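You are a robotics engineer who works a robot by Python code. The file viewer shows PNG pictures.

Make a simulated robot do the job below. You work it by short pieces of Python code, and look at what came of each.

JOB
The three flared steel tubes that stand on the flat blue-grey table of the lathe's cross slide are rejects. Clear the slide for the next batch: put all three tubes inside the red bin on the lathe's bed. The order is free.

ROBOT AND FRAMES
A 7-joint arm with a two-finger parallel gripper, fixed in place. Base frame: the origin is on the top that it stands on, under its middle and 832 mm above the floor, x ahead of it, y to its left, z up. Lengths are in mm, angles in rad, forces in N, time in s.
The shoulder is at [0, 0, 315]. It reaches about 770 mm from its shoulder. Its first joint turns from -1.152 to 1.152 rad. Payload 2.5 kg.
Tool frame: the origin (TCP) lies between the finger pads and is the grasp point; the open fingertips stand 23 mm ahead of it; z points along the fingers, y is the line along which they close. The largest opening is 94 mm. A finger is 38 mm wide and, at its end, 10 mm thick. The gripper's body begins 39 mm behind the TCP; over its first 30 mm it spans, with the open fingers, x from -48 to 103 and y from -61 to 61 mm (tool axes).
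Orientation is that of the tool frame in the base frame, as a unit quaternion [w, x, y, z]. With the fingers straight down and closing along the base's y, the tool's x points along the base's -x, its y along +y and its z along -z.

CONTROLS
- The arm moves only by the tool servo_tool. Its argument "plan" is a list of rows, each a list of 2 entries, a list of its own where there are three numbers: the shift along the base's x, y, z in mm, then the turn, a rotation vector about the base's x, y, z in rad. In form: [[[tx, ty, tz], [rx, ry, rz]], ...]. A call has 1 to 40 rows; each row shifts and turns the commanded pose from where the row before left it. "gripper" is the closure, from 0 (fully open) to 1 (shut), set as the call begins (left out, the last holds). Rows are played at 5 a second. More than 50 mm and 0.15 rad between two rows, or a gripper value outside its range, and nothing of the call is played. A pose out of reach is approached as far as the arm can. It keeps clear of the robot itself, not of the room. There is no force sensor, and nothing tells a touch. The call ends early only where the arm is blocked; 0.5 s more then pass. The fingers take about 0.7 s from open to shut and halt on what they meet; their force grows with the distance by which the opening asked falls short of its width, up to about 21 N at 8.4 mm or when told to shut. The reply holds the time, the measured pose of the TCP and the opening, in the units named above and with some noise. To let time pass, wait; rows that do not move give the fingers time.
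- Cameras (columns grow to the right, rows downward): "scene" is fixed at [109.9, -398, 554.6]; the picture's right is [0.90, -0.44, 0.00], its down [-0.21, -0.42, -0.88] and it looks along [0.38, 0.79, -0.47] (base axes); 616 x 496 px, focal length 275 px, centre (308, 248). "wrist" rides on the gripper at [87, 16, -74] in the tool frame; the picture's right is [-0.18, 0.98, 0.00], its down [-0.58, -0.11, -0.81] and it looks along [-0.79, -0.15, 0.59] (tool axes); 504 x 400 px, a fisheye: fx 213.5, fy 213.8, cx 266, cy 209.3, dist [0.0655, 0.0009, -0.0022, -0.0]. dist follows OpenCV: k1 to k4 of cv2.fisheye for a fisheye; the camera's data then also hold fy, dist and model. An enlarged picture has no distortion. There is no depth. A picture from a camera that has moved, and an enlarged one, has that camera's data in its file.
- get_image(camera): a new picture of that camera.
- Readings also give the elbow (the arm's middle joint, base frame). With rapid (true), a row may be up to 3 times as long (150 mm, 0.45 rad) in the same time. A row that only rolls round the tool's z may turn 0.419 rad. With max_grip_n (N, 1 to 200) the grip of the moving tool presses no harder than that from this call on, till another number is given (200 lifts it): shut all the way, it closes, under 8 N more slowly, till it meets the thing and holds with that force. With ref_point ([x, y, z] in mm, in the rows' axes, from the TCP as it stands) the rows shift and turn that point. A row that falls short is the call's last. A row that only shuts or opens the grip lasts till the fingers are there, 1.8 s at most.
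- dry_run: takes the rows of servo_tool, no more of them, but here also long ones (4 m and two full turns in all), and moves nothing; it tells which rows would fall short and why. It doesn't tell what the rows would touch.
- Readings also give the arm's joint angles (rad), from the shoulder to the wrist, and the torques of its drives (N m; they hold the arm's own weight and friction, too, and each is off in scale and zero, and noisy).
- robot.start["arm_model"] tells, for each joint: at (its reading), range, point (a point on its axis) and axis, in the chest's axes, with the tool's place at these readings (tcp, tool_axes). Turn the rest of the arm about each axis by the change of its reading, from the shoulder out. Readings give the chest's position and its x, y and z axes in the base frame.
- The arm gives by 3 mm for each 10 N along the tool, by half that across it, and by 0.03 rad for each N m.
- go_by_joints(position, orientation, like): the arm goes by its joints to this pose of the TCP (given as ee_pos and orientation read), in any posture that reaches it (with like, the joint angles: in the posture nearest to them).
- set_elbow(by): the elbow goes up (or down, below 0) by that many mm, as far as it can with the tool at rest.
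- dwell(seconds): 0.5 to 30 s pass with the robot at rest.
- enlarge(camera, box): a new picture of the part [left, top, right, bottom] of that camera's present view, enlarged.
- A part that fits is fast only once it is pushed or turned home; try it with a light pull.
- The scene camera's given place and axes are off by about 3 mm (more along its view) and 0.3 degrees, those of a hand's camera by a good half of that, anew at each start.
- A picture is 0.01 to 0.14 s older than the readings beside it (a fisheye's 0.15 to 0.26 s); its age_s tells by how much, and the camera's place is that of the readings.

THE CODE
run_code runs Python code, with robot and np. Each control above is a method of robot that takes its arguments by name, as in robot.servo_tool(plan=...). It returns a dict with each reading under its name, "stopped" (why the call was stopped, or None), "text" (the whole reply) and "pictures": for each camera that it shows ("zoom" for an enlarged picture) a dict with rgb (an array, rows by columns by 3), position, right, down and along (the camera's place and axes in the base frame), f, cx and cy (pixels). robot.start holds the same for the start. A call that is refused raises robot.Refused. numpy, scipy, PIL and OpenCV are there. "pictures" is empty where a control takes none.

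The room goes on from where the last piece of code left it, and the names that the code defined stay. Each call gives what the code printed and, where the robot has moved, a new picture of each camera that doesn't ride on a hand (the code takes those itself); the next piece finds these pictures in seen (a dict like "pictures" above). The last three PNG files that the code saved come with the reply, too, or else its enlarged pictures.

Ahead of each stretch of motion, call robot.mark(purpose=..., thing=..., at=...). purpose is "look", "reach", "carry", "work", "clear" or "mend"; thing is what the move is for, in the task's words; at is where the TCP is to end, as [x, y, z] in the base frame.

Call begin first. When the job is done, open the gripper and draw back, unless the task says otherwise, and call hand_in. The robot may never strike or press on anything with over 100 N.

Request:
begin()

```text
The code runs in /workdir/runs/start0.
clock: 0.0
ee_pos: [265.7, 336.7, 357.7]
orientation: [0.0, 0.0, 1.0, 0.0]
width: 94.0
joint angles: [-0.836, 0.363, 0.086, 1.491, -0.031, 1.288, 0.923]
joint torques: [-1.07, -8.18, 0.86, -3.38, -0.07, -0.01, 0.22]
elbow: [85.3, 99.3, 583.7]
chest position: [-0.5, 0.8, 314.7]
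chest axes: [[1.0, 0.0002, 0.0], [-0.0002, 1.0, 0.0], [0.0, 0.0, 1.0]]
at 0 s; pictures: scene
```

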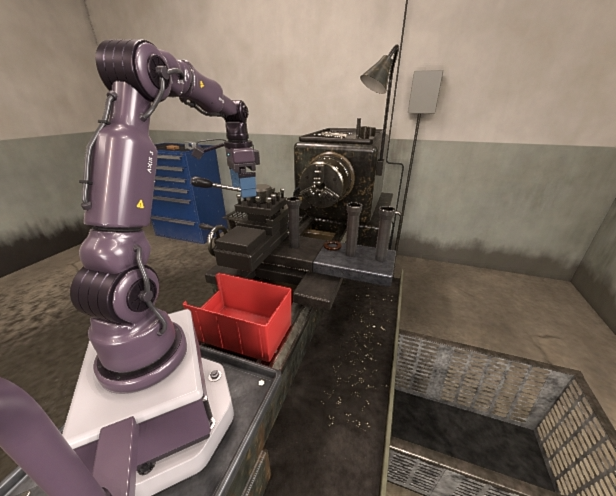

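```python
import numpy as np, json
from PIL import Image
print(robot.start.keys())
for k,v in robot.start.items():
    if k!='pictures': print(k, v)
p=robot.start['pictures']['scene']
print({k:v for k,v in p.items() if k!='rgb'})
r=robot.enlarge(camera='scene', box=[270,170,420,290])
print(r['text'])
z=r['pictures']['zoom']; print({k:v for k,v in z.items() if k!='rgb'}, z['rgb'].shape)
Image.fromarray(z['rgb']).save('z1.png'); Z1=z
r=robot.enlarge(camera='scene', box=[170,250,320,370])
z=r['pictures']['zoom']; Z2=z
Image.fromarray(z['rgb']).save('z2.png')
r=robot.get_image(camera='wrist')
z=r['pictures']['wrist']; W0=z; print({k:v for k,v in z.items() if k!='rgb'}, z['rgb'].shape)
Image.fromarray(z['rgb']).save('w0.png')
```

```text
dict_keys(['stopped', 'text', 'clock', 'ee_pos', 'orientation', 'width', 'joint angles', 'joint torques', 'elbow', 'chest position', 'chest axes', 'pictures', 'arm_model'])
stopped None
text clock: 0.0
ee_pos: [265.7, 336.7, 357.7]
orientation: [0.0, 0.0, 1.0, 0.0]
width: 94.0
joint angles: [-0.836, 0.363, 0.086, 1.491, -0.031, 1.288, 0.923]
joint torques: [-1.07, -8.18, 0.86, -3.38, -0.07, -0.01, 0.22]
elbow: [85.3, 99.3, 583.7]
chest position: [-0.5, 0.8, 314.7]
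chest axes: [[1.0, 0.0002, 0.0], [-0.0002, 1.0, 0.0], [0.0, 0.0, 1.0]]
clock 0.0
ee_pos [265.7, 336.7, 357.7]
orientation [0.0, 0.0, 1.0, 0.0]
width 94.0
joint angles [-0.836, 0.363, 0.086, 1.491, -0.031, 1.288, 0.923]
joint torques [-1.07, -8.18, 0.86, -3.38, -0.07, -0.01, 0.22]
elbow [85.3, 99.3, 583.7]
chest position [-0.5, 0.8, 314.7]
chest axes [[1.0, 0.0002, 0.0], [-0.0002, 1.0, 0.0], [0.0, 0.0, 1.0]]
arm_model {'at': [-0.83531, 0.36268, 0.08552, 1.49138, -0.03159, 1.2884, 0.92398], 'range': [[-1.11701, 1.11701], [-1.46608, 2.05949], [-2.56563, 2.56563], [0.03491, 2.56563], [-2.86234, 2.86234], [-2.00713, 2.00713], [-3.00197, 3.00197]], 'point': [[0.0, 0.0, -115.0], [0.0, 0.0, 0.0], [21.4, 23.7, 84.2], [86.8, 99.4, 270.8], [147.6, 178.5, 270.4], [265.7, 334.9, 213.7], [265.7, 334.9, 149.7]], 'axis': [[0.0, 0.0, -1.0], [-0.7415, 0.671, 0.0], [0.238, 0.2631, 0.935], [-0.7924, 0.6092, 0.0303], [0.5787, 0.7666, -0.2781], [-0.7981, 0.6025, -0.0001], [0.0004, 0.0004, -1.0]], 'slides': [False, False, False, False, False, False, False], 'tcp': [265.7, 335.0, 42.7], 'tool_axes': [[-1.0, -0.0002, -0.0004], [-0.0002, 1.0, 0.0004], [0.0004, 0.0004, -1.0]]}
{'position': array([ 109.9, -398. ,  554.6]), 'right': array([ 0.9   , -0.4359,  0.    ]), 'down': array([-0.2055, -0.4242, -0.8819]), 'along': array([ 0.3844,  0.7937, -0.4714]), 'f': 274.6, 'cx': 308.0, 'cy': 248.0, 'age_s': 0.09}
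4.11 times; it has an f, cx and cy of its own
{'position': array([ 109.9, -398. ,  554.6]), 'right': array([ 0.9   , -0.4359,  0.    ]), 'down': array([-0.2055, -0.4242, -0.8819]), 'along': array([ 0.3844,  0.7937, -0.4714]), 'f': 1127.7, 'cx': 156.1, 'cy': 321.9, 'age_s': 0.09} (496, 616, 3)
{'position': array([180. , 351.7, 433. ]), 'right': array([1.830e-01, 9.831e-01, 9.000e-04]), 'down': array([ 0.5802, -0.1088,  0.8072]), 'along': array([ 0.7936, -0.1472, -0.5904]), 'f': 213.5, 'cx': 266.0, 'cy': 209.3, 'fy': 213.8, 'dist': array([ 0.0655,  0.0009, -0.0022, -0.    ]), 'model': 'fisheye', 'age_s': 0.203} (400, 504, 3)
at 0 s; pictures: z1.png, z2.png, w0.png
```

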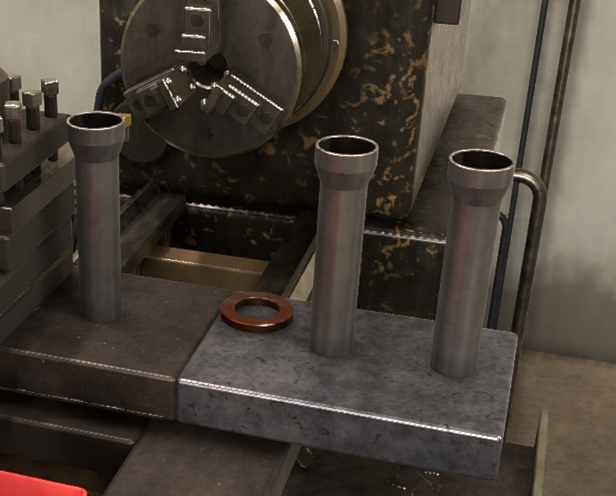

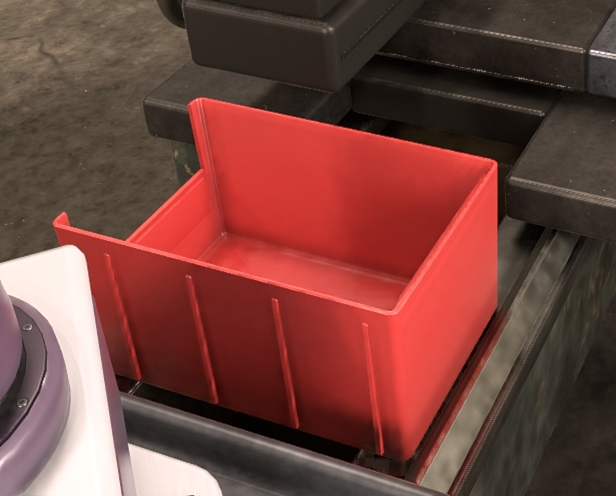

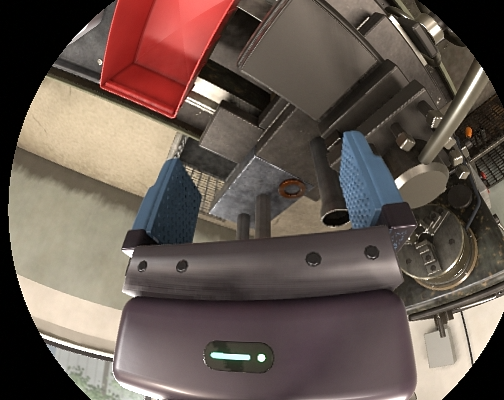

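```python
def enl(cam, box, name):
    r=robot.enlarge(camera=cam, box=box)
    z=r['pictures']['zoom']
    Image.fromarray(z['rgb']).save(name)
    print(name, {k:(np.round(v,4).tolist() if hasattr(v,'shape') else v) for k,v in z.items() if k!='rgb'}, z['rgb'].shape)
    return z
WZ1=enl('wrist',[200,110,370,245],'wz1.png')
WZ2=enl('wrist',[80,0,260,140],'wz2.png')
Z3=enl('scene',[190,130,410,310],'z3.png')
```

```text
wz1.png {'position': [180.0, 351.7, 433.0], 'right': [0.183, 0.9831, 0.0009], 'down': [0.5802, -0.1088, 0.8072], 'along': [0.7936, -0.1472, -0.5904], 'f': 564.5, 'cx': 190.4, 'cy': 350.6, 'age_s': 0.203} (504, 504, 3)
wz2.png {'position': [180.0, 351.7, 433.0], 'right': [0.183, 0.9831, 0.0009], 'down': [0.5802, -0.1088, 0.8072], 'along': [0.7936, -0.1472, -0.5904], 'f': 238.2, 'cx': 510.7, 'cy': 510.7, 'age_s': 0.203} (504, 504, 3)
z3.png {'position': [109.9, -398.0, 554.6], 'right': [0.9, -0.4359, 0.0], 'down': [-0.2055, -0.4242, -0.8819], 'along': [0.3844, 0.7937, -0.4714], 'f': 756.7, 'cx': 330.0, 'cy': 325.2, 'age_s': 0.09} (496, 616, 3)
at 0 s; pictures: wz1.png, wz2.png, z3.png
```

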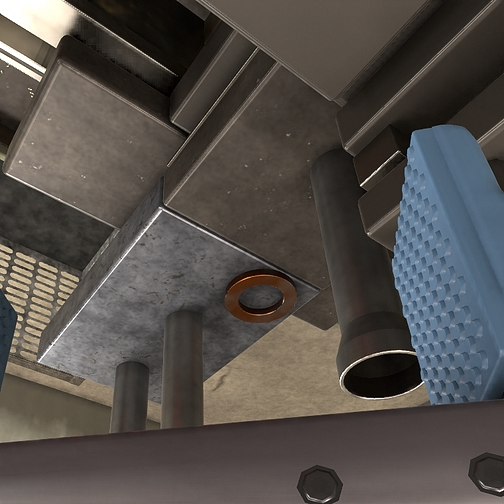

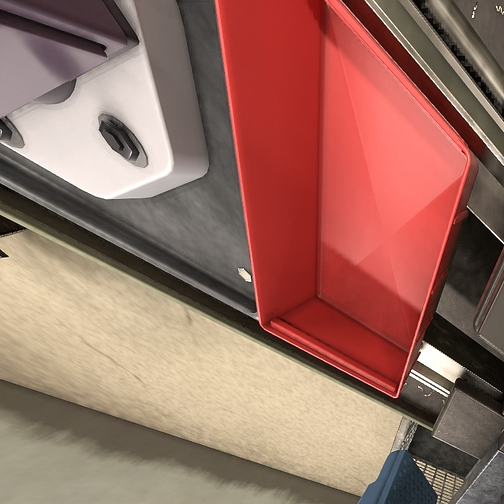

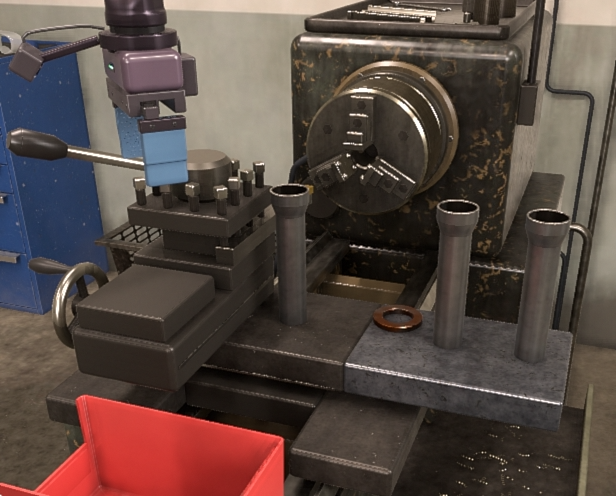

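```python
import cv2
def ray(p,u,v):
    if p.get('model')=='fisheye':
        K=np.array([[p['f'],0,p['cx']],[0,p['fy'],p['cy']],[0,0,1.]])
        xd=(u-p['cx'])/p['f']; yd=(v-p['cy'])/p['fy']; td=np.hypot(xd,yd); k=p['dist']
        t=td
        for i in range(30):
            f=t*(1+k[0]*t**2+k[1]*t**4+k[2]*t**6+k[3]*t**8)-td
            df=1+3*k[0]*t**2+5*k[1]*t**4+7*k[2]*t**6+9*k[3]*t**8
            t-=f/df
        c=np.array([np.sin(t)*xd/td,np.sin(t)*yd/td,np.cos(t)])
    else:
        c=np.array([(u-p['cx'])/p['f'],(v-p['cy'])/p['f'],1.])
    d=c[0]*np.array(p['right'])+c[1]*np.array(p['down'])+c[2]*np.array(p['along'])
    return np.array(p['position'],float), d/np.linalg.norm(d)
def proj(p,X):
    X=np.atleast_2d(X)-np.array(p['position'])
    x=X@np.array(p['right']);y=X@np.array(p['down']);z=X@np.array(p['along'])
    if p.get('model')=='fisheye':
        r=np.hypot(x,y);t=np.arctan2(r,z);k=p['dist']
        td=t*(1+k[0]*t**2+k[1]*t**4+k[2]*t**6+k[3]*t**8)
        return np.stack([p['cx']+p['f']*td*x/r,p['cy']+p['fy']*td*y/r],1)
    return np.stack([p['cx']+p['f']*x/z,p['cy']+p['f']*y/z],1)
def tri(*obs):
    A=np.zeros((3,3));b=np.zeros(3);R=[]
    for p,u,v in obs:
        o,d=ray(p,u,v);M=np.eye(3)-np.outer(d,d);A+=M;b+=M@o;R.append((M,o))
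    X=np.linalg.solve(A,b)
    return np.round(X,1),[round(float(np.linalg.norm(M@(X-o))),1) for M,o in R]
def atz(p,u,v,z):
    o,d=ray(p,u,v);return np.round(o+d*(z-o[2])/d[2],1)
print('ring',tri((Z1,257,309),(WZ1,261,296)))
print('nl',tri((Z1,179,378),(WZ1,162,207)))
print('nr',tri((Z1,503,438),(WZ1,39,362)))
print('t1top',tri((Z1,96,120.5),(WZ1,382,373)))
print('bin A',tri((Z2,396,315),(WZ2,264,327)))
print('bin B',tri((Z2,496,161),(WZ2,399,396)))
Z4=enl('scene',[280,188,312,256],'z4.png')
Z5=enl('scene',[335,195,405,270],'z5.png')
Z6=enl('scene',[175,265,305,370],'z6.png')
```

```text
ring (array([564.5, 345. , 100.3]), [3.9, 3.9])
nl (array([455.2, 279.5,  95.1]), [3.7, 3.7])
nr (array([632.1, 105.8,  92.7]), [2.4, 2.4])
t1top (array([444.6, 406.4, 268.9]), [3.3, 3.3])
bin A (array([224.8,  59.9, 106.2]), [2.6, 2.6])
bin B (array([327.3, 165. , 105.7]), [3.8, 3.8])
z4.png {'position': [109.9, -398.0, 554.6], 'right': [0.9, -0.4359, 0.0], 'down': [-0.2055, -0.4242, -0.8819], 'along': [0.3844, 0.7937, -0.4714], 'f': 2003.0, 'cx': 395.5, 'cy': 437.6, 'age_s': 0.09} (496, 616, 3)
z5.png {'position': [109.9, -398.0, 554.6], 'right': [0.9, -0.4359, 0.0], 'down': [-0.2055, -0.4242, -0.8819], 'along': [0.3844, 0.7937, -0.4714], 'f': 1816.0, 'cx': -102.0, 'cy': 350.5, 'age_s': 0.09} (496, 616, 3)
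z6.png {'position': [109.9, -398.0, 554.6], 'right': [0.9, -0.4359, 0.0], 'down': [-0.2055, -0.4242, -0.8819], 'along': [0.3844, 0.7937, -0.4714], 'f': 1297.2, 'cx': 629.2, 'cy': -80.3, 'age_s': 0.09} (496, 616, 3)
at 0 s; pictures: z4.png, z5.png, z6.png
```

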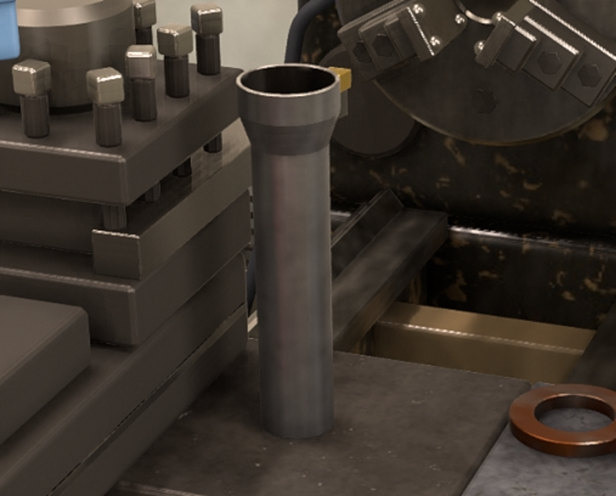

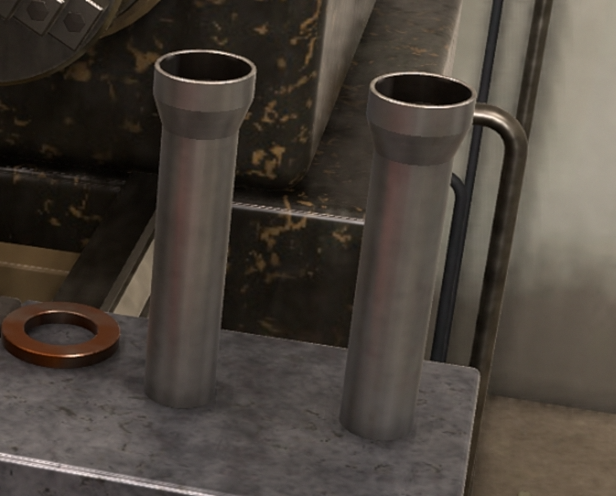

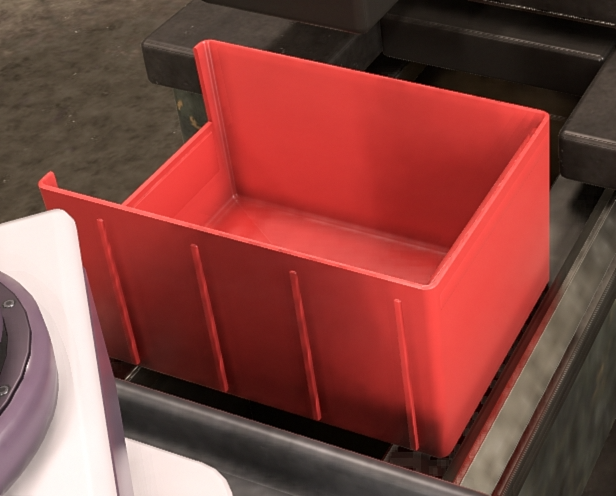

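```python
for n,(u,v) in dict(A=(431,288),B=(548,112),C=(208,41),C2=(195,46),D=(40,184),D2=(52,173)).items():
    print(n,atz(Z6,u,v,106))
# vertical features
def onvert(p,u,v,xy):
    o,d=ray(p,u,v); t=((np.array(xy)-o[:2])@d[:2])/(d[:2]@d[:2]); X=o+t*d; return np.round(X,1)
A=atz(Z6,431,288,106);B=atz(Z6,548,112,106);C=atz(Z6,208,41,106)
print('Abot',onvert(Z6,445,457,A[:2]),'Bbot',onvert(Z6,549,283,B[:2]),'Cfloor',onvert(Z6,238,197,C[:2]),'lip',onvert(Z6,213,122,C[:2]))
print('floorA wrist',onvert(WZ2,319,296,A[:2]))
# tubes: tops
tops={1:(Z4,289,80.5,238,340),2:(Z5,205.5,66.5,155,256),3:(Z5,422,91,369.5,475)}
bases={1:(Z4,297,422,260,334),2:(Z5,180,393,146,215),3:(Z5,377,424,341,415)}
for i in (1,2,3):
    p,u,v,l,r=bases[i]; b=atz(p,u,v,94); w=np.linalg.norm(atz(p,l,v,94)-atz(p,r,v,94))
    p,u,v,l,r=tops[i]; t=onvert(p,u,v,b[:2]); w2=np.linalg.norm(atz(p,l,v,t[2])-atz(p,r,v,t[2]))
    print(i,b,w,t,w2)
print(tri((Z4,297,422),(WZ1,335,165)))
print(tri((Z5,180,393),(WZ1,184,320)))
print(tri((Z5,377,424),(WZ1,132,368)))
```

```text
A [227.1  61.8 106. ]
B [331.6 166.8 106. ]
C [169.  327.4 106. ]
C2 [160.7 325.1 106. ]
D [ 64.2 225.7 106. ]
D2 [ 70.7 232.7 106. ]
Abot [225.9  62.1 -11.6] Bbot [328.6 168.  -24.7] Cfloor [169.9 327.3 -19. ] lip [163.1 327.8  45.1]
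floorA wrist [222.7  61.1 -23. ]
1 [448.7 413.5  94. ] 36.58428624423331 [449.1 413.3 269. ] 46.33497599006606
2 [596.1 272.3  94. ] 35.556293395122054 [595.3 272.8 270.1] 47.45292404056894
3 [667.1 202.9  94. ] 36.98783583828614 [666.2 203.8 269.3] 47.99010314637793
(array([442.8, 407.8,  94.5]), [4.5, 4.5])
(array([592.2, 269.6,  93.3]), [3.2, 3.2])
(array([661.8, 199.3,  93.7]), [3.7, 3.7])
at 0 s; pictures: none, as the robot has not moved
```

```python
Z7=enl('scene',[185,110,285,205],'z7.png')
Z8=enl('scene',[200,170,320,285],'z8.png')
WZ3=enl('wrist',[235,0,455,200],'wz3.png')
```

```text
z7.png {'position': [109.9, -398.0, 554.6], 'right': [0.9, -0.4359, 0.0], 'down': [-0.2055, -0.4242, -0.8819], 'along': [0.3844, 0.7937, -0.4714], 'f': 1433.7, 'cx': 689.1, 'cy': 720.5, 'age_s': 0.09} (496, 616, 3)
z8.png {'position': [109.9, -398.0, 554.6], 'right': [0.9, -0.4359, 0.0], 'down': [-0.2055, -0.4242, -0.8819], 'along': [0.3844, 0.7937, -0.4714], 'f': 1184.4, 'cx': 515.0, 'cy': 336.4, 'age_s': 0.09} (496, 616, 3)
wz3.png {'position': [180.0, 351.7, 433.0], 'right': [0.183, 0.9831, 0.0009], 'down': [0.5802, -0.1088, 0.8072], 'along': [0.7936, -0.1472, -0.5904], 'f': 215.1, 'cx': 42.7, 'cy': 461.0, 'age_s': 0.203} (504, 504, 3)
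at 0 s; pictures: z7.png, z8.png, wz3.png
```

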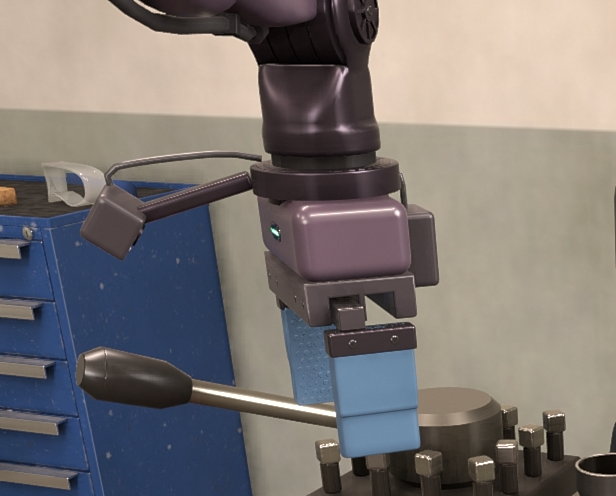

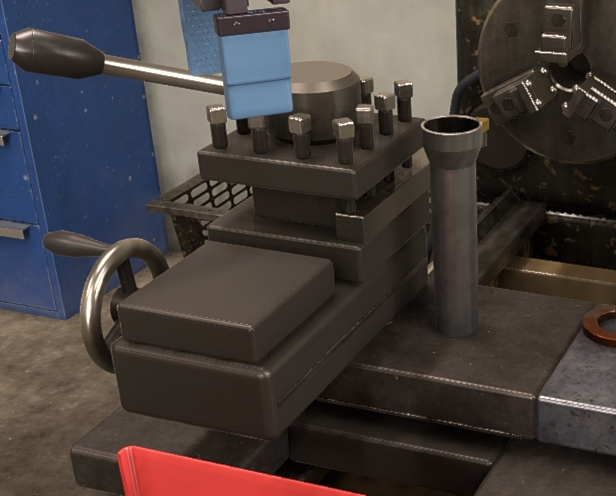

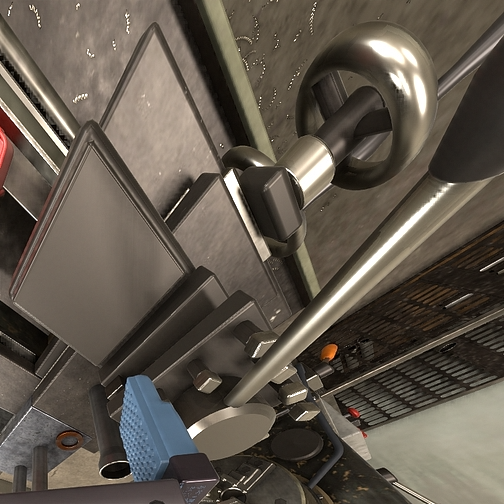

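```python
s2=np.sqrt(.5)
def ab(X): X=np.array(X,float); return np.round([ (X[0]+X[1])*s2, (X[1]-X[0])*s2, X[2]],1)
def xy(a,b,z): return np.array([(a-b)*s2,(a+b)*s2,z])
def T(n,*o):
    X,r=tri(*o); print(n,X,'ab',ab(X),r); return X
T('plate nr',(Z8,254,326),(WZ3,14,303))
T('plate nl',(Z8,120,308),(WZ3,90,127))
T('plate fr',(Z8,332,262),(WZ3,100,368))
T('post low nl',(Z8,209,228),(WZ3,204,268))
T('post up nl',(Z8,199,150),(WZ3,241,292))
T('cap',(Z8,305,76),(WZ3,226,432))
for n,(u,v,z) in dict(lownr=(268,375,165),lownl=(113,346,165),plnr=(360,248,200),upnr=(356,170,255),upnl=(199,150,255),upfr=(424,121,255)).items():
    print(n,ab(atz(Z8,u,v,z)))
# gripper shape from the scene
from scipy.spatial.transform import Rotation as Rot
def Rq(q): return Rot.from_quat([q[1],q[2],q[3],q[0]]).as_matrix()
P0=np.array(robot.start['ee_pos']);R0=Rq(robot.start['orientation'])
def toolplane(p,u,v,axis,val,P=P0,R=R0):
    o,d=ray(p,u,v);o=R.T@(o-P);d=R.T@d;t=(val-o[axis])/d[axis];return np.round(o+t*d,1)
for n,(u,v) in dict(tipL=(343,457),tipR=(420,449),mountL=(326,333),mountR=(415,324),mountL2=(328,357)).items(): print(n,toolplane(Z7,u,v,1,-60))
for n,(u,v) in dict(railLt=(305,286),railRt=(414,277),railLb=(307,326),railRb=(416,316)).items(): print(n,toolplane(Z7,u,v,1,-50))
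for n,(u,v) in dict(cam1=(78,232),cam2=(122,261),cam3=(108,181),cam4=(145,205)).items(): print(n,toolplane(Z7,u,v,1,10))
for n,(u,v) in dict(box1=(438,283),box2=(435,208)).items(): print(n,toolplane(Z7,u,v,1,-20))
for n,(u,v) in dict(railA=(128,248),railB=(393,233),railC=(123,291),railD=(402,282),bodyA=(118,330),bodyB=(408,315)).items(): print(n,toolplane(W0,u,v,0,25))
```

```text
plate nr [255.3 310.  186.3] ab [399.7  38.7 186.3] [3.6, 3.6]
plate nl [177.1 383.  184.8] ab [396.1 145.6 184.8] [6.2, 6.2]
plate fr [339.5 395.  182.3] ab [519.4  39.2 182.3] [1.3, 1.3]
post low nl [262.2 479.1 190.6] ab [524.2 153.4 190.6] [6.2, 6.2]
post up nl [261.4 476.2 254.6] ab [521.6 151.9 254.6] [7.0, 7.0]
cap [357.7 494.1 295. ] ab [602.3  96.4 295. ] [3.5, 3.5]
lownr [380.6  15.8 165. ]
lownl [380.8 136.5 165. ]
plnr [516.1  12.1 200. ]
upnr [530.4  18.5 255. ]
upnl [530.9 150.5 255. ]
upfr [652.4  16.6 255. ]
tipL [ 14.3 -60.   16.7]
tipR [-23.8 -60.   18. ]
mountL [ 15.4 -60.  -42.6]
mountR [-26.8 -60.  -42.5]
mountL2 [ 15.8 -60.  -31.5]
railLt [ 20.3 -50.  -62.4]
railRt [-31.1 -50.  -62.1]
railLb [ 21.7 -50.  -44.3]
railRb [-30.4 -50.  -43.9]
cam1 [108.9  10.  -83.7]
cam2 [ 92.1  10.  -69.4]
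cam3 [  91.9   10.  -104.9]
cam4 [ 77.6  10.  -93.5]
box1 [-51.2 -20.  -52.3]
box2 [-52.7 -20.  -87.8]
railA [ 25.  -54.7 -42.2]
railB [ 25.   45.1 -45.1]
railC [ 25.  -50.4 -60.5]
railD [ 25.   43.3 -61.2]
bodyA [ 25.  -48.5 -74.9]
bodyB [ 25.   42.7 -70.7]
at 0 s; pictures: none, as the robot has not moved
```

```python
from scipy.interpolate import CubicSpline, PchipInterpolator
D=np.radians
def ori(phi,th,beta=0):
    # phi: base azimuth of heading, th: pitch below horizontal, beta: roll about heading
    h=np.array([np.cos(D(phi)),np.sin(D(phi)),0]);Z=np.array([0,0,1.])
    z=np.cos(D(th))*h-np.sin(D(th))*Z; x=-np.sin(D(th))*h-np.cos(D(th))*Z
    R=np.stack([x,np.cross(z,x),z],1)
    return Rot.from_rotvec(h*D(beta)).as_matrix()@R
AHEAD=9.0; ALPHA=20.
def pose(s):
    # s = a,b,z of the grasp point (AHEAD mm ahead of the TCP), phi, theta, beta
    R=ori(*s[3:6]); return xy(*s[:3])-AHEAD*R[:,2],R
def path(way,vmax=42,wmax=0.135,ramp=3,vend=None):
    way=np.array(way,float)
    d=[]
    for i in range(len(way)-1):
        (p,R),(q,S)=pose(way[i]),pose(way[i+1])
        d.append(max(np.linalg.norm(q-p)/vmax,Rot.from_matrix(S@R.T).magnitude()/wmax,1e-3))
    t=np.r_[0,np.cumsum(d)]
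    f=PchipInterpolator(t,way) if len(way)>2 else (lambda u: way[0]+np.outer(np.atleast_1d(u)/t[-1],way[1]-way[0]))
    u=np.linspace(0,t[-1],600);S=f(u);Ps=[pose(s) for s in S]
    c=np.r_[0,np.cumsum([max(np.linalg.norm(Ps[i+1][0]-Ps[i][0])/vmax,Rot.from_matrix(Ps[i+1][1]@Ps[i][1].T).magnitude()/wmax) for i in range(len(u)-1)])]
    n=1
    rin,rout=(ramp,ramp) if np.isscalar(ramp) else ramp
    while True:
        k=np.arange(n); v=np.minimum(1,np.minimum((k+1)/rin,(n-k)/rout))
        if v.sum()>=c[-1]: break
        n+=1
    cc=np.cumsum(v)/v.sum()*c[-1]
    return f(np.interp(cc,c,u))
def rows(states,P,R):
    out=[]
    for s in states:
        p,S=pose(s); out.append([(p-P).round(3).tolist(),Rot.from_matrix(S@R.T).as_rotvec().round(5).tolist()]);P,R=p,S
    return out
# clearance model
def boxpts(x0,x1,y0,y1,z0,z1,st=6):
    g=np.stack(np.meshgrid(*[np.linspace(a,b,max(2,int(np.ceil((b-a)/st))+1)) for a,b in((x0,x1),(y0,y1),(z0,z1))],indexing='ij'),-1).reshape(-1,3)
    m=(g[:,0]==x0)|(g[:,0]==x1)|(g[:,1]==y0)|(g[:,1]==y1)|(g[:,2]==z0)|(g[:,2]==z1);return g[m]
def cylpts(r,z0,z1,st=8):
    t=np.linspace(0,2*np.pi,24,endpoint=False);return np.array([[r*np.cos(a),r*np.sin(a),z] for z in np.linspace(z0,z1,int((z1-z0)/st)+2) for a in t])
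def hand(w):
    h=w/2
    return dict(fing=np.vstack([boxpts(-19,19,h,h+10,0,23,4),boxpts(-19,19,-h-10,-h,0,23,4),boxpts(-21,21,h,h+14,-39,0,4),boxpts(-21,21,-h-14,-h,-39,0,4)]),
      body=np.vstack([boxpts(-26,26,-51,51,-95,-39),boxpts(-48,-26,-25,25,-88,-46),cylpts(37,-110,-95),cylpts(40,-205,-110)]),
      cam=np.vstack([boxpts(80,114,0,32,-104,-64),boxpts(30,85,5,25,-104,-86)]))
GZ=114.
def tubepts(gz=None):
    gz=GZ if gz is None else gz
    c=np.vstack([cylpts(18,-gz,148-gz),cylpts(23,155-gz,175-gz)])
    R=ori(0,ALPHA); return c@R+np.array([0,0,AHEAD])
BIN=dict(a0=203,a1=351,b0=-116,b1=114,zf=-20,zr=107)
def envboxes():
    B=BIN
    return dict(comp=(378,660,15,160,94,168),plate=(396,520,37,148,94,187),post=(518,655,17,155,94,257),bolts=(525,650,25,150,94,300),
     table=(517,700,-375,200,50,95),saddle=(375,700,-260,300,0,45),
     near=(B['a0'],B['a0']+4,B['b0'],B['b1'],-25,B['zr']),far=(B['a1']-4,B['a1'],B['b0'],B['b1'],-25,B['zr']),
     back=(B['a0'],B['a1'],B['b0'],B['b0']+4,-25,B['zr']),lip=(B['a0'],B['a1'],B['b1']-6,B['b1'],-25,47),
     fl1=(B['a0'],B['a0']+12,B['b1']-4,B['b1'],-25,B['zr']),fl2=(B['a1']-12,B['a1'],B['b1']-4,B['b1'],-25,B['zr']),
     floor=(B['a0'],B['a1'],B['b0'],B['b1'],-40,B['zf']))
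TUB={1:[604,-25],2:[610,-228],3:[610,-327]}
Mab=np.array([[s2,s2,0],[-s2,s2,0],[0,0,1]])
def clear(states,w,held=False,tubes=(),thr=30):
    parts=hand(w)
    if held: parts['tube']=tubepts()
    best={}
    S=np.array(states); 
    if len(S)>1: S=np.array([S[i]+(S[i+1]-S[i])*k/3 for i in range(len(S)-1) for k in range(3)]+[S[-1]])
    for i,s in enumerate(S):
        p,R=pose(s)
        for pn,pts in parts.items():
            X=(pts@R.T+p)@Mab.T
            for en,b in envboxes().items():
                lo=np.array(b[0::2]);hi=np.array(b[1::2]);q=np.maximum(lo-X,X-hi)
                dd=(np.linalg.norm(np.maximum(q,0),axis=1)+np.minimum(q.max(1),0)).min()
                if dd<best.get((pn,en),(thr,))[0]:best[(pn,en)]=(round(float(dd),1),round(i/3,1))
            for k in tubes:
                r=np.hypot(X[:,0]-TUB[k][0],X[:,1]-TUB[k][1])-np.where(X[:,2]>242,23,18);dz=X[:,2]-270
                dd=np.where(dz>0,np.hypot(np.maximum(r,0),dz),r).min()
                if dd<best.get((pn,k),(thr,))[0]:best[(pn,k)]=(round(float(dd),1),round(i/3,1))
    return best
CP,CR=P0.copy(),R0.copy()
g=ab(P0+AHEAD*R0[:,2]); S0=np.r_[g,0,90,0]
def back(s,d,dz=0):
    s=np.array(s,float);ps=D(s[3]-45);return s+np.array([-d*np.cos(ps),-d*np.sin(ps),dz,0,0,0])
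G2=np.array([610,-228,208,27,ALPHA,0.])
PRE2=back(G2,75,18)
st=path([S0,[470,-110,305,14,52,0],PRE2])
print(len(st));print(clear(np.vstack([S0,st]),94,tubes=(1,2,3)))
st2=path([PRE2,G2]);print(clear(st2,70,tubes=(1,2,3)))
r=robot.dry_run(plan=rows(np.vstack([st,st2]),CP,CR));print(r['text'])
PL=np.array([298,28,3,135,110,0.])
st3=path([G2,G2+[-8,3,35,0,0,0],[450,-140,262,75,60,0],[310,18,175,131,106,0],[298,28,120,135,110,0],PL])
print(len(st3));print(clear(st3,36,True,tubes=(1,3)))
allr=rows(np.vstack([st[1::2],st2[-1:],st3]),CP,CR)
print(len(allr));r=robot.dry_run(plan=allr[:40]);print(r['text']); print(r.keys())
```

```text
12
{}
{('fing', 2): (17.0, 1.7), ('body', 2): (12.5, 3.0)}
every row is in reach
25
{('tube', 'table'): (12.6, 0.0), ('fing', 'comp'): (25.2, 17.7), ('fing', 'far'): (16.9, 20.7), ('body', 'comp'): (26.9, 19.7), ('tube', 'back'): (25.8, 20.3), ('tube', 'far'): (25.9, 20.7), ('tube', 'fl2'): (27.6, 20.7), ('body', 'far'): (-2.0, 21.7), ('body', 'fl2'): (16.4, 22.7), ('tube', 'lip'): (19.0, 24.0), ('body', 'lip'): (12.2, 24.0), ('fing', 'floor'): (3.3, 24.0), ('tube', 'floor'): (-0.0, 24.0), ('body', 'saddle'): (26.0, 24.0)}
32
every row is in reach
dict_keys(['stopped', 'text', 'every row is in reach', 'pictures'])
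at 0 s; pictures: scene
```

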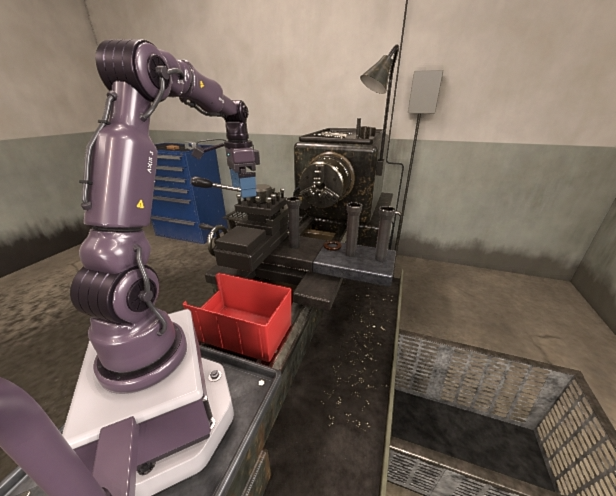

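```python
CS=S0.copy()
def show(r):
    P=np.array(r['ee_pos']);R=Rq(r['orientation'])
    print('t',r['clock'],'stopped',r['stopped'],'w',r['width'],'G(ab)',ab(P+AHEAD*R[:,2]),'dP',np.round(P-CP,1),'dR',Rot.from_matrix(R@CR.T).as_rotvec().round(3))
    print(' q',r['joint angles'],'tau',r['joint torques'],'elbow',r['elbow'])
def go(states,**kw):
    global CP,CR,CS,LAST
    pl=rows(states,CP,CR)
    r=robot.servo_tool(plan=pl,**kw)
    CS=np.array(states[-1]);CP,CR=pose(CS);LAST=r
    show(r);return r
def wrist(name):
    r=robot.get_image(camera='wrist');z=r['pictures']['wrist'];Image.fromarray(z['rgb']).resize((1008,800),Image.LANCZOS).save(name);return z
robot.mark(purpose='reach',thing='middle flared steel tube',at=pose(G2)[0].round(1).tolist())
r=go(st,gripper=0.25)
print(r['text'])
W1=wrist('w1.png')
print({k:v for k,v in W1.items() if k!='rgb'})
```

```text
t 3.0 stopped None w 71.1 G(ab) [ 539.  -203.5  226.8] dP [-0.7  1.2  0.8] dR [-0.002 -0.003  0.   ]
 q [-0.909, 0.846, -0.654, 1.834, -0.283, -0.716, 0.653] tau [-0.92, -9.26, -2.23, -2.32, 0.39, -0.73, 0.25] elbow [159.5, 181.1, 497.9]
clock: 3.0
ee_pos: [517.5, 233.4, 229.9]
orientation: [0.559, -0.192, 0.796, 0.133]
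width: 71.1
joint angles: [-0.909, 0.846, -0.654, 1.834, -0.283, -0.716, 0.653]
joint torques: [-0.92, -9.26, -2.23, -2.32, 0.39, -0.73, 0.25]
elbow: [159.5, 181.1, 497.9]
joints allow a turn about the tool's z of: [5.236, -4.014]
chest position: [-0.5, 0.8, 314.7]
chest axes: [[1.0, 0.0, 0.0], [0.0, 1.0, 0.0], [0.0, 0.0, 1.0]]
{'position': array([423.1, 203.3, 173. ]), 'right': array([-0.3903,  0.9047,  0.1706]), 'down': array([-0.4508, -0.3494,  0.8214]), 'along': array([0.8028, 0.2436, 0.5442]), 'f': 213.5, 'cx': 266.0, 'cy': 209.3, 'fy': 213.8, 'dist': array([ 0.0655,  0.0009, -0.0022, -0.    ]), 'model': 'fisheye', 'age_s': 0.193}
at 3 s; pictures: scene, w1.png
```

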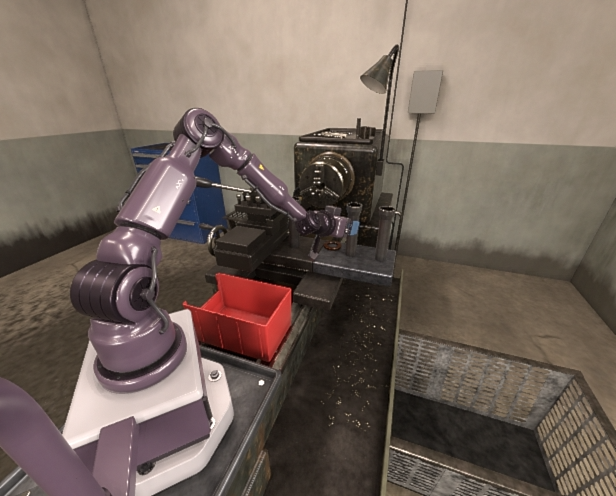

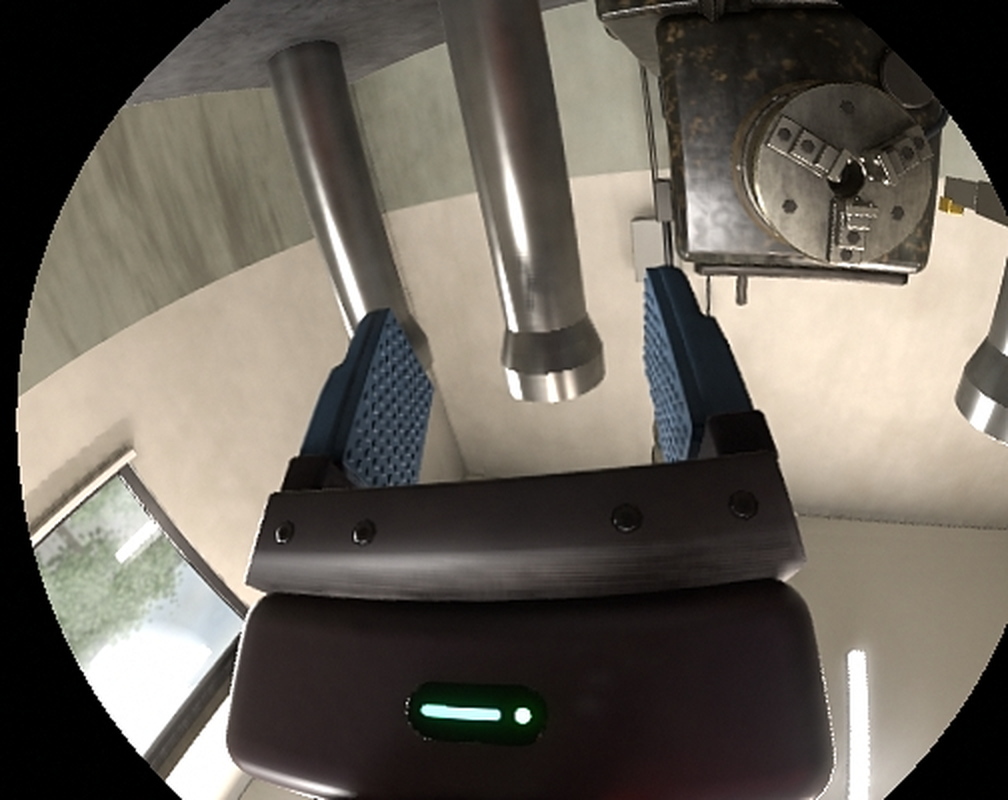

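```python
from PIL import ImageDraw
WA=enl('wrist',[120,0,330,215],'wa.png')
SA=enl('scene',[295,190,405,280],'sa.png')
def circ(c,r,z,n=60):
    t=np.linspace(0,2*np.pi,n);C=xy(c[0],c[1],z);return C+np.stack([r*np.cos(t),r*np.sin(t),0*t],1)
def overlay(p,curves,name,sc=2):
    im=Image.fromarray(p['rgb']);im=im.resize((im.width*sc,im.height*sc),Image.LANCZOS);d=ImageDraw.Draw(im)
    for c in curves:
        ok=((np.atleast_2d(c)-p['position'])@p['along']>5)|(p.get('model')=='fisheye')
        if not np.all(ok): continue
        uv=(proj(p,c)+0.5)*sc
        d.line([tuple(x) for x in uv],fill=(0,255,0),width=1)
    im.save(name)
def tubecurves(c,z0=94): return [circ(c,18,z0),circ(c,18,z0+74),circ(c,18,z0+148),circ(c,23,z0+161),circ(c,23,z0+175)]
overlay(WA,sum([tubecurves(TUB[k]) for k in TUB],[]),'wa_o.png')
```

```text
wa.png {'position': [423.1, 203.3, 173.0], 'right': [-0.3903, 0.9047, 0.1706], 'down': [-0.4508, -0.3494, 0.8214], 'along': [0.8028, 0.2436, 0.5442], 'f': 301.1, 'cx': 360.9, 'cy': 494.7, 'age_s': 0.193} (504, 504, 3)
sa.png {'position': [109.8, -398.0, 554.6], 'right': [0.8999, -0.4361, 0.0], 'down': [-0.2056, -0.4242, -0.8819], 'along': [0.3846, 0.7937, -0.4714], 'f': 1513.4, 'cx': 76.5, 'cy': 319.6, 'age_s': 0.08} (496, 616, 3)
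at 3 s; pictures: wa.png, sa.png, wa_o.png
```

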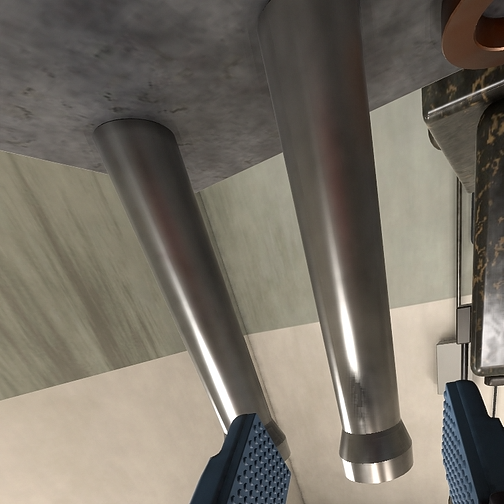

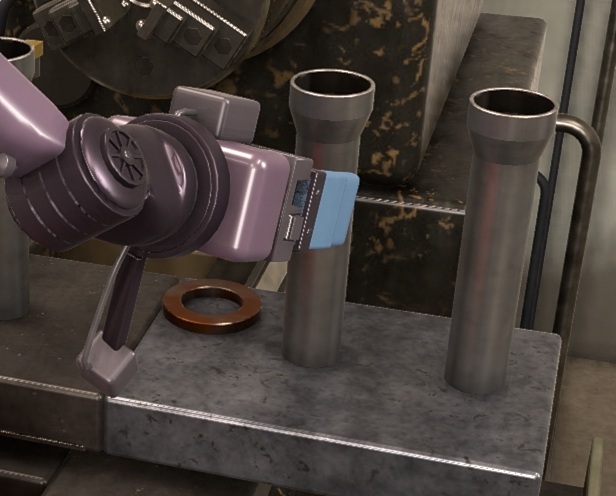

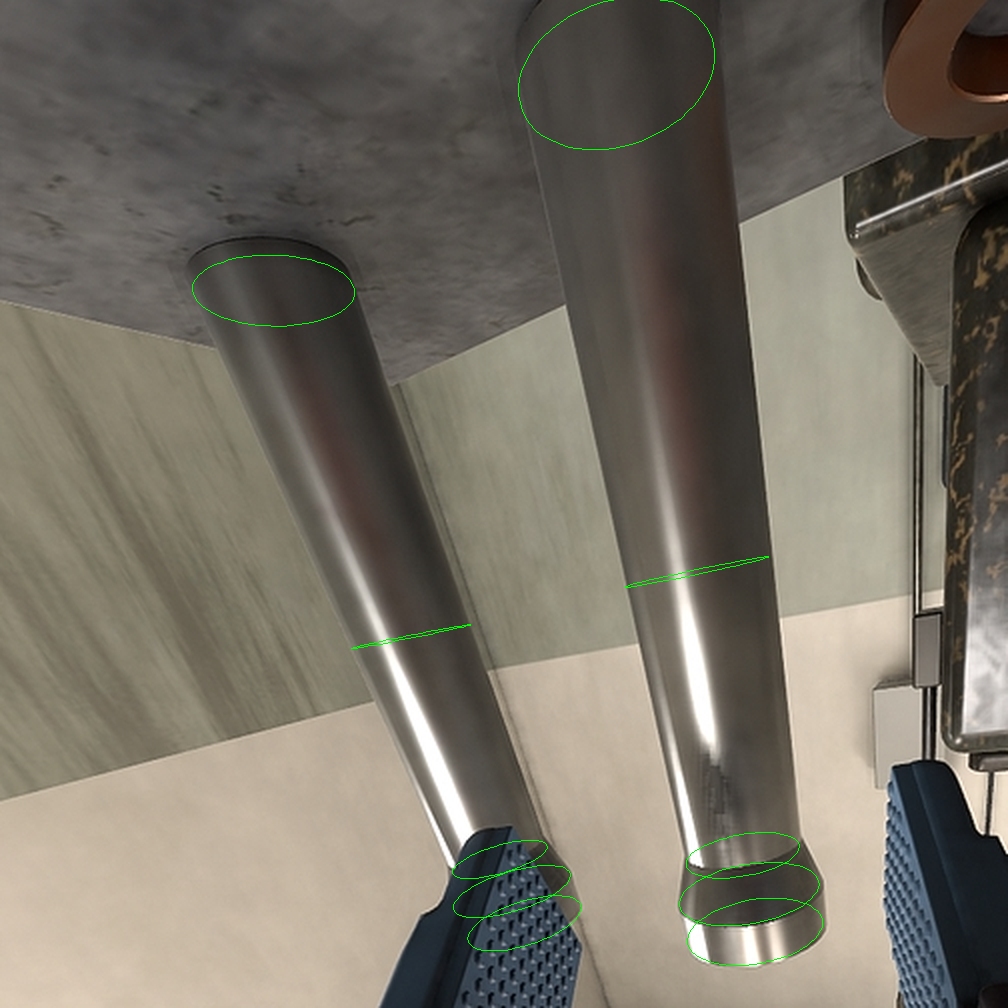

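```python
from scipy.optimize import least_squares
from scipy.ndimage import map_coordinates, gaussian_filter
def adj(p,c):
    # c: 6 offsets in the camera's own axes (mm, rad)
    q=dict(p);A=np.stack([p['right'],p['down'],p['along']],1);U,_,V=np.linalg.svd(A);A=U@V
    q['position']=np.array(p['position'])+A@c[:3];A=A@Rot.from_rotvec(c[3:]).as_matrix()
    q['right'],q['down'],q['along']=A.T;return q
def sil(p,c,r,zs,side):
    C=xy(c[0],c[1],0)[:2];v=p['position'][:2]-C;d=np.linalg.norm(v);a=np.arctan2(v[1],v[0])+side*np.arccos(r/d)
    return np.array([[C[0]+r*np.cos(a),C[1]+r*np.sin(a),z] for z in zs])
def arc(p,c,r,z,a0,a1,n=12):
    C=xy(c[0],c[1],0)[:2];v=p['position'][:2]-C;a=np.arctan2(v[1],v[0])+D(np.linspace(a0,a1,n))
    return np.stack([C[0]+r*np.cos(a),C[1]+r*np.sin(a),z+0*a],1)
def unpack(x):
    return dict(s=x[0:6],w=x[6:12],zt=x[12],r=x[13],rf=x[14],H=x[15],T={1:x[16:18],2:x[18:20],3:x[20:22]})
FE=[] # (picture, cam, tube, kind, args)
for p,k in((Z4,1),(Z5,2),(Z5,3)):
    FE+=[(p,'s',k,'sil',(1,15,135)),(p,'s',k,'sil',(-1,15,135)),(p,'s',k,'foot',(-60,60)),(p,'s',k,'top',(100,260))]
FE+=[(WA,'w',2,'sil',(1,35,135)),(WA,'w',2,'sil',(-1,35,135)),(WA,'w',2,'top',(-60,60)),(WA,'w',3,'sil',(1,15,125)),(WA,'w',3,'sil',(-1,15,125)),(WA,'w',3,'foot',(-60,60))]
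FE+=[(WZ1,'w',1,'top',(0,0)),(WZ1,'w',1,'sil',(-1,10,135)),(WZ1,'w',2,'sil',(1,5,60)),(WZ1,'w',2,'sil',(-1,5,60)),(WZ1,'w',2,'foot',(-60,60)),(WZ1,'w',3,'sil',(1,5,45)),(WZ1,'w',3,'sil',(-1,5,45)),(WZ1,'w',3,'foot',(-60,60))]
FE[18]=(WZ1,'w',1,'top',(-190,-90))
def curve(f,m):
    p,cam,k,kind,a=f;q=adj(p,m[cam]);c=m['T'][k]
    if kind=='sil': X=sil(q,c,m['r'],m['zt']+np.linspace(a[1],a[2],12),a[0])
    elif kind=='foot': X=arc(q,c,m['r'],m['zt'],*a)
    else: X=arc(q,c,m['rf'],m['zt']+m['H'],*a)
    return proj(q,X)
def edges(p,uv,rng):
    if 'g' not in p: p['g']=np.stack([gaussian_filter(p['rgb'][...,i].astype(float),0.8) for i in range(3)],-1)
    t=np.gradient(uv,axis=0);t/=np.linalg.norm(t,axis=1)[:,None];n=np.stack([-t[:,1],t[:,0]],1)
    s=np.arange(-rng,rng+.01,.25);G=[]
    for i in range(len(uv)):
        acc=0
        for o in(-2,0,2):
            pts=uv[i]+np.outer(s,n[i])+o*t[i]
            acc=acc+np.stack([map_coordinates(p['g'][...,c],[pts[:,1],pts[:,0]],order=1,mode='nearest') for c in range(3)],1)
        G.append(np.linalg.norm(np.gradient(np.log(acc/3+20),axis=0),axis=1))
    G=np.array(G);j=G.argmax(1);return uv+s[j][:,None]*n,n
x=np.r_[np.zeros(12),93,18,23.3,175,604,-25,608,-228,608,-327]
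sig=np.r_[2,2,4,[D(.25)]*3,1.2,1.2,2,[D(.15)]*3]
# hand-picked seeds
PTS=[((Z1,'s',179,378),(WZ1,'w',162,207)),((Z1,'s',503,438),(WZ1,'w',39,362)),((Z1,'s',257,309),(WZ1,'w',261,296)),((Z6,'s',431,288),(WZ2,'w',264,327)),((Z6,'s',548,112),(WZ2,'w',399,396))]
def ptsres(m):
    out=[]
    for o in PTS:
        ob=[(adj(p,m[c]),u,v) for p,c,u,v in o]
        A=np.zeros((3,3));b=np.zeros(3)
        for q,u,v in ob:
            oo,d=ray(q,u,v);M=np.eye(3)-np.outer(d,d);A+=M;b+=M@oo
        X=np.linalg.solve(A,b)
        for q,u,v in ob: out+=list((proj(q,X)[0]-[u,v])/1.5)
    return out
def fit(x,rngs):
    for rng in rngs:
        m=unpack(x);E=[edges(f[0],curve(f,m),rng) for f in FE]
        def res(y):
            m=unpack(y);out=[y[:12]/sig,ptsres(m)]
            for f,(e,n) in zip(FE,E): out.append(((curve(f,m)-e)*n).sum(1)/1.5)
            return np.concatenate(out)
        x=least_squares(res,x,loss='soft_l1',x_scale=np.r_[sig,np.ones(10)]).x
    m=unpack(x)
    print({k:(np.round(v,4).tolist() if k!='T' else {a:b.round(1).tolist() for a,b in v.items()}) for k,v in m.items()})
    print([round(float(np.median(np.abs(((curve(f,m)-e)*n).sum(1)))),1) for f,(e,n) in zip(FE,E)],np.round(ptsres(m),1))
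    return x
x=fit(x,[14,10,6,4,3]);M=unpack(x)
def tc(k,m): 
    c=m['T'][k];z=m['zt'];return [circ(c,m['r'],z),circ(c,m['r'],z+74),circ(c,m['rf'],z+m['H'])]
overlay(adj(WA,M['w']),sum([tc(k,M) for k in(2,3)],[]),'o1.png')
overlay(adj(WZ1,M['w']),sum([tc(k,M) for k in(1,2,3)],[]),'o2.png')
overlay(adj(Z1,M['s']),sum([tc(k,M) for k in(1,2,3)],[]),'o3.png')
```

```text
{'s': [-0.2134, 0.2814, 0.2494, -0.0038, -0.0037, -0.0009], 'w': [0.191, 0.3593, 1.5286, 0.0001, 0.0015, -0.0011], 'zt': 94.0499, 'r': 17.6801, 'rf': 24.2894, 'H': 172.6673, 'T': {1: [600.1, -24.8], 2: [606.8, -225.7], 3: [608.3, -324.0]}}
[0.6, 0.5, 1.2, 0.3, 1.2, 1.1, 0.8, 0.4, 0.9, 0.6, 0.9, 0.5, 0.4, 0.1, 0.2, 2.2, 1.0, 0.4, 0.3, 1.3, 1.0, 0.4, 0.5, 0.2, 0.5, 0.5] [-0.5  0.5  0.1  0.7  0.1 -0.1 -0.  -0.1 -0.4  0.6  0.1  0.7  0.2 -0.1
 -0.1 -0.1 -1.1  0.8  0.2  0.6]
at 3 s; pictures: o1.png, o2.png, o3.png
```

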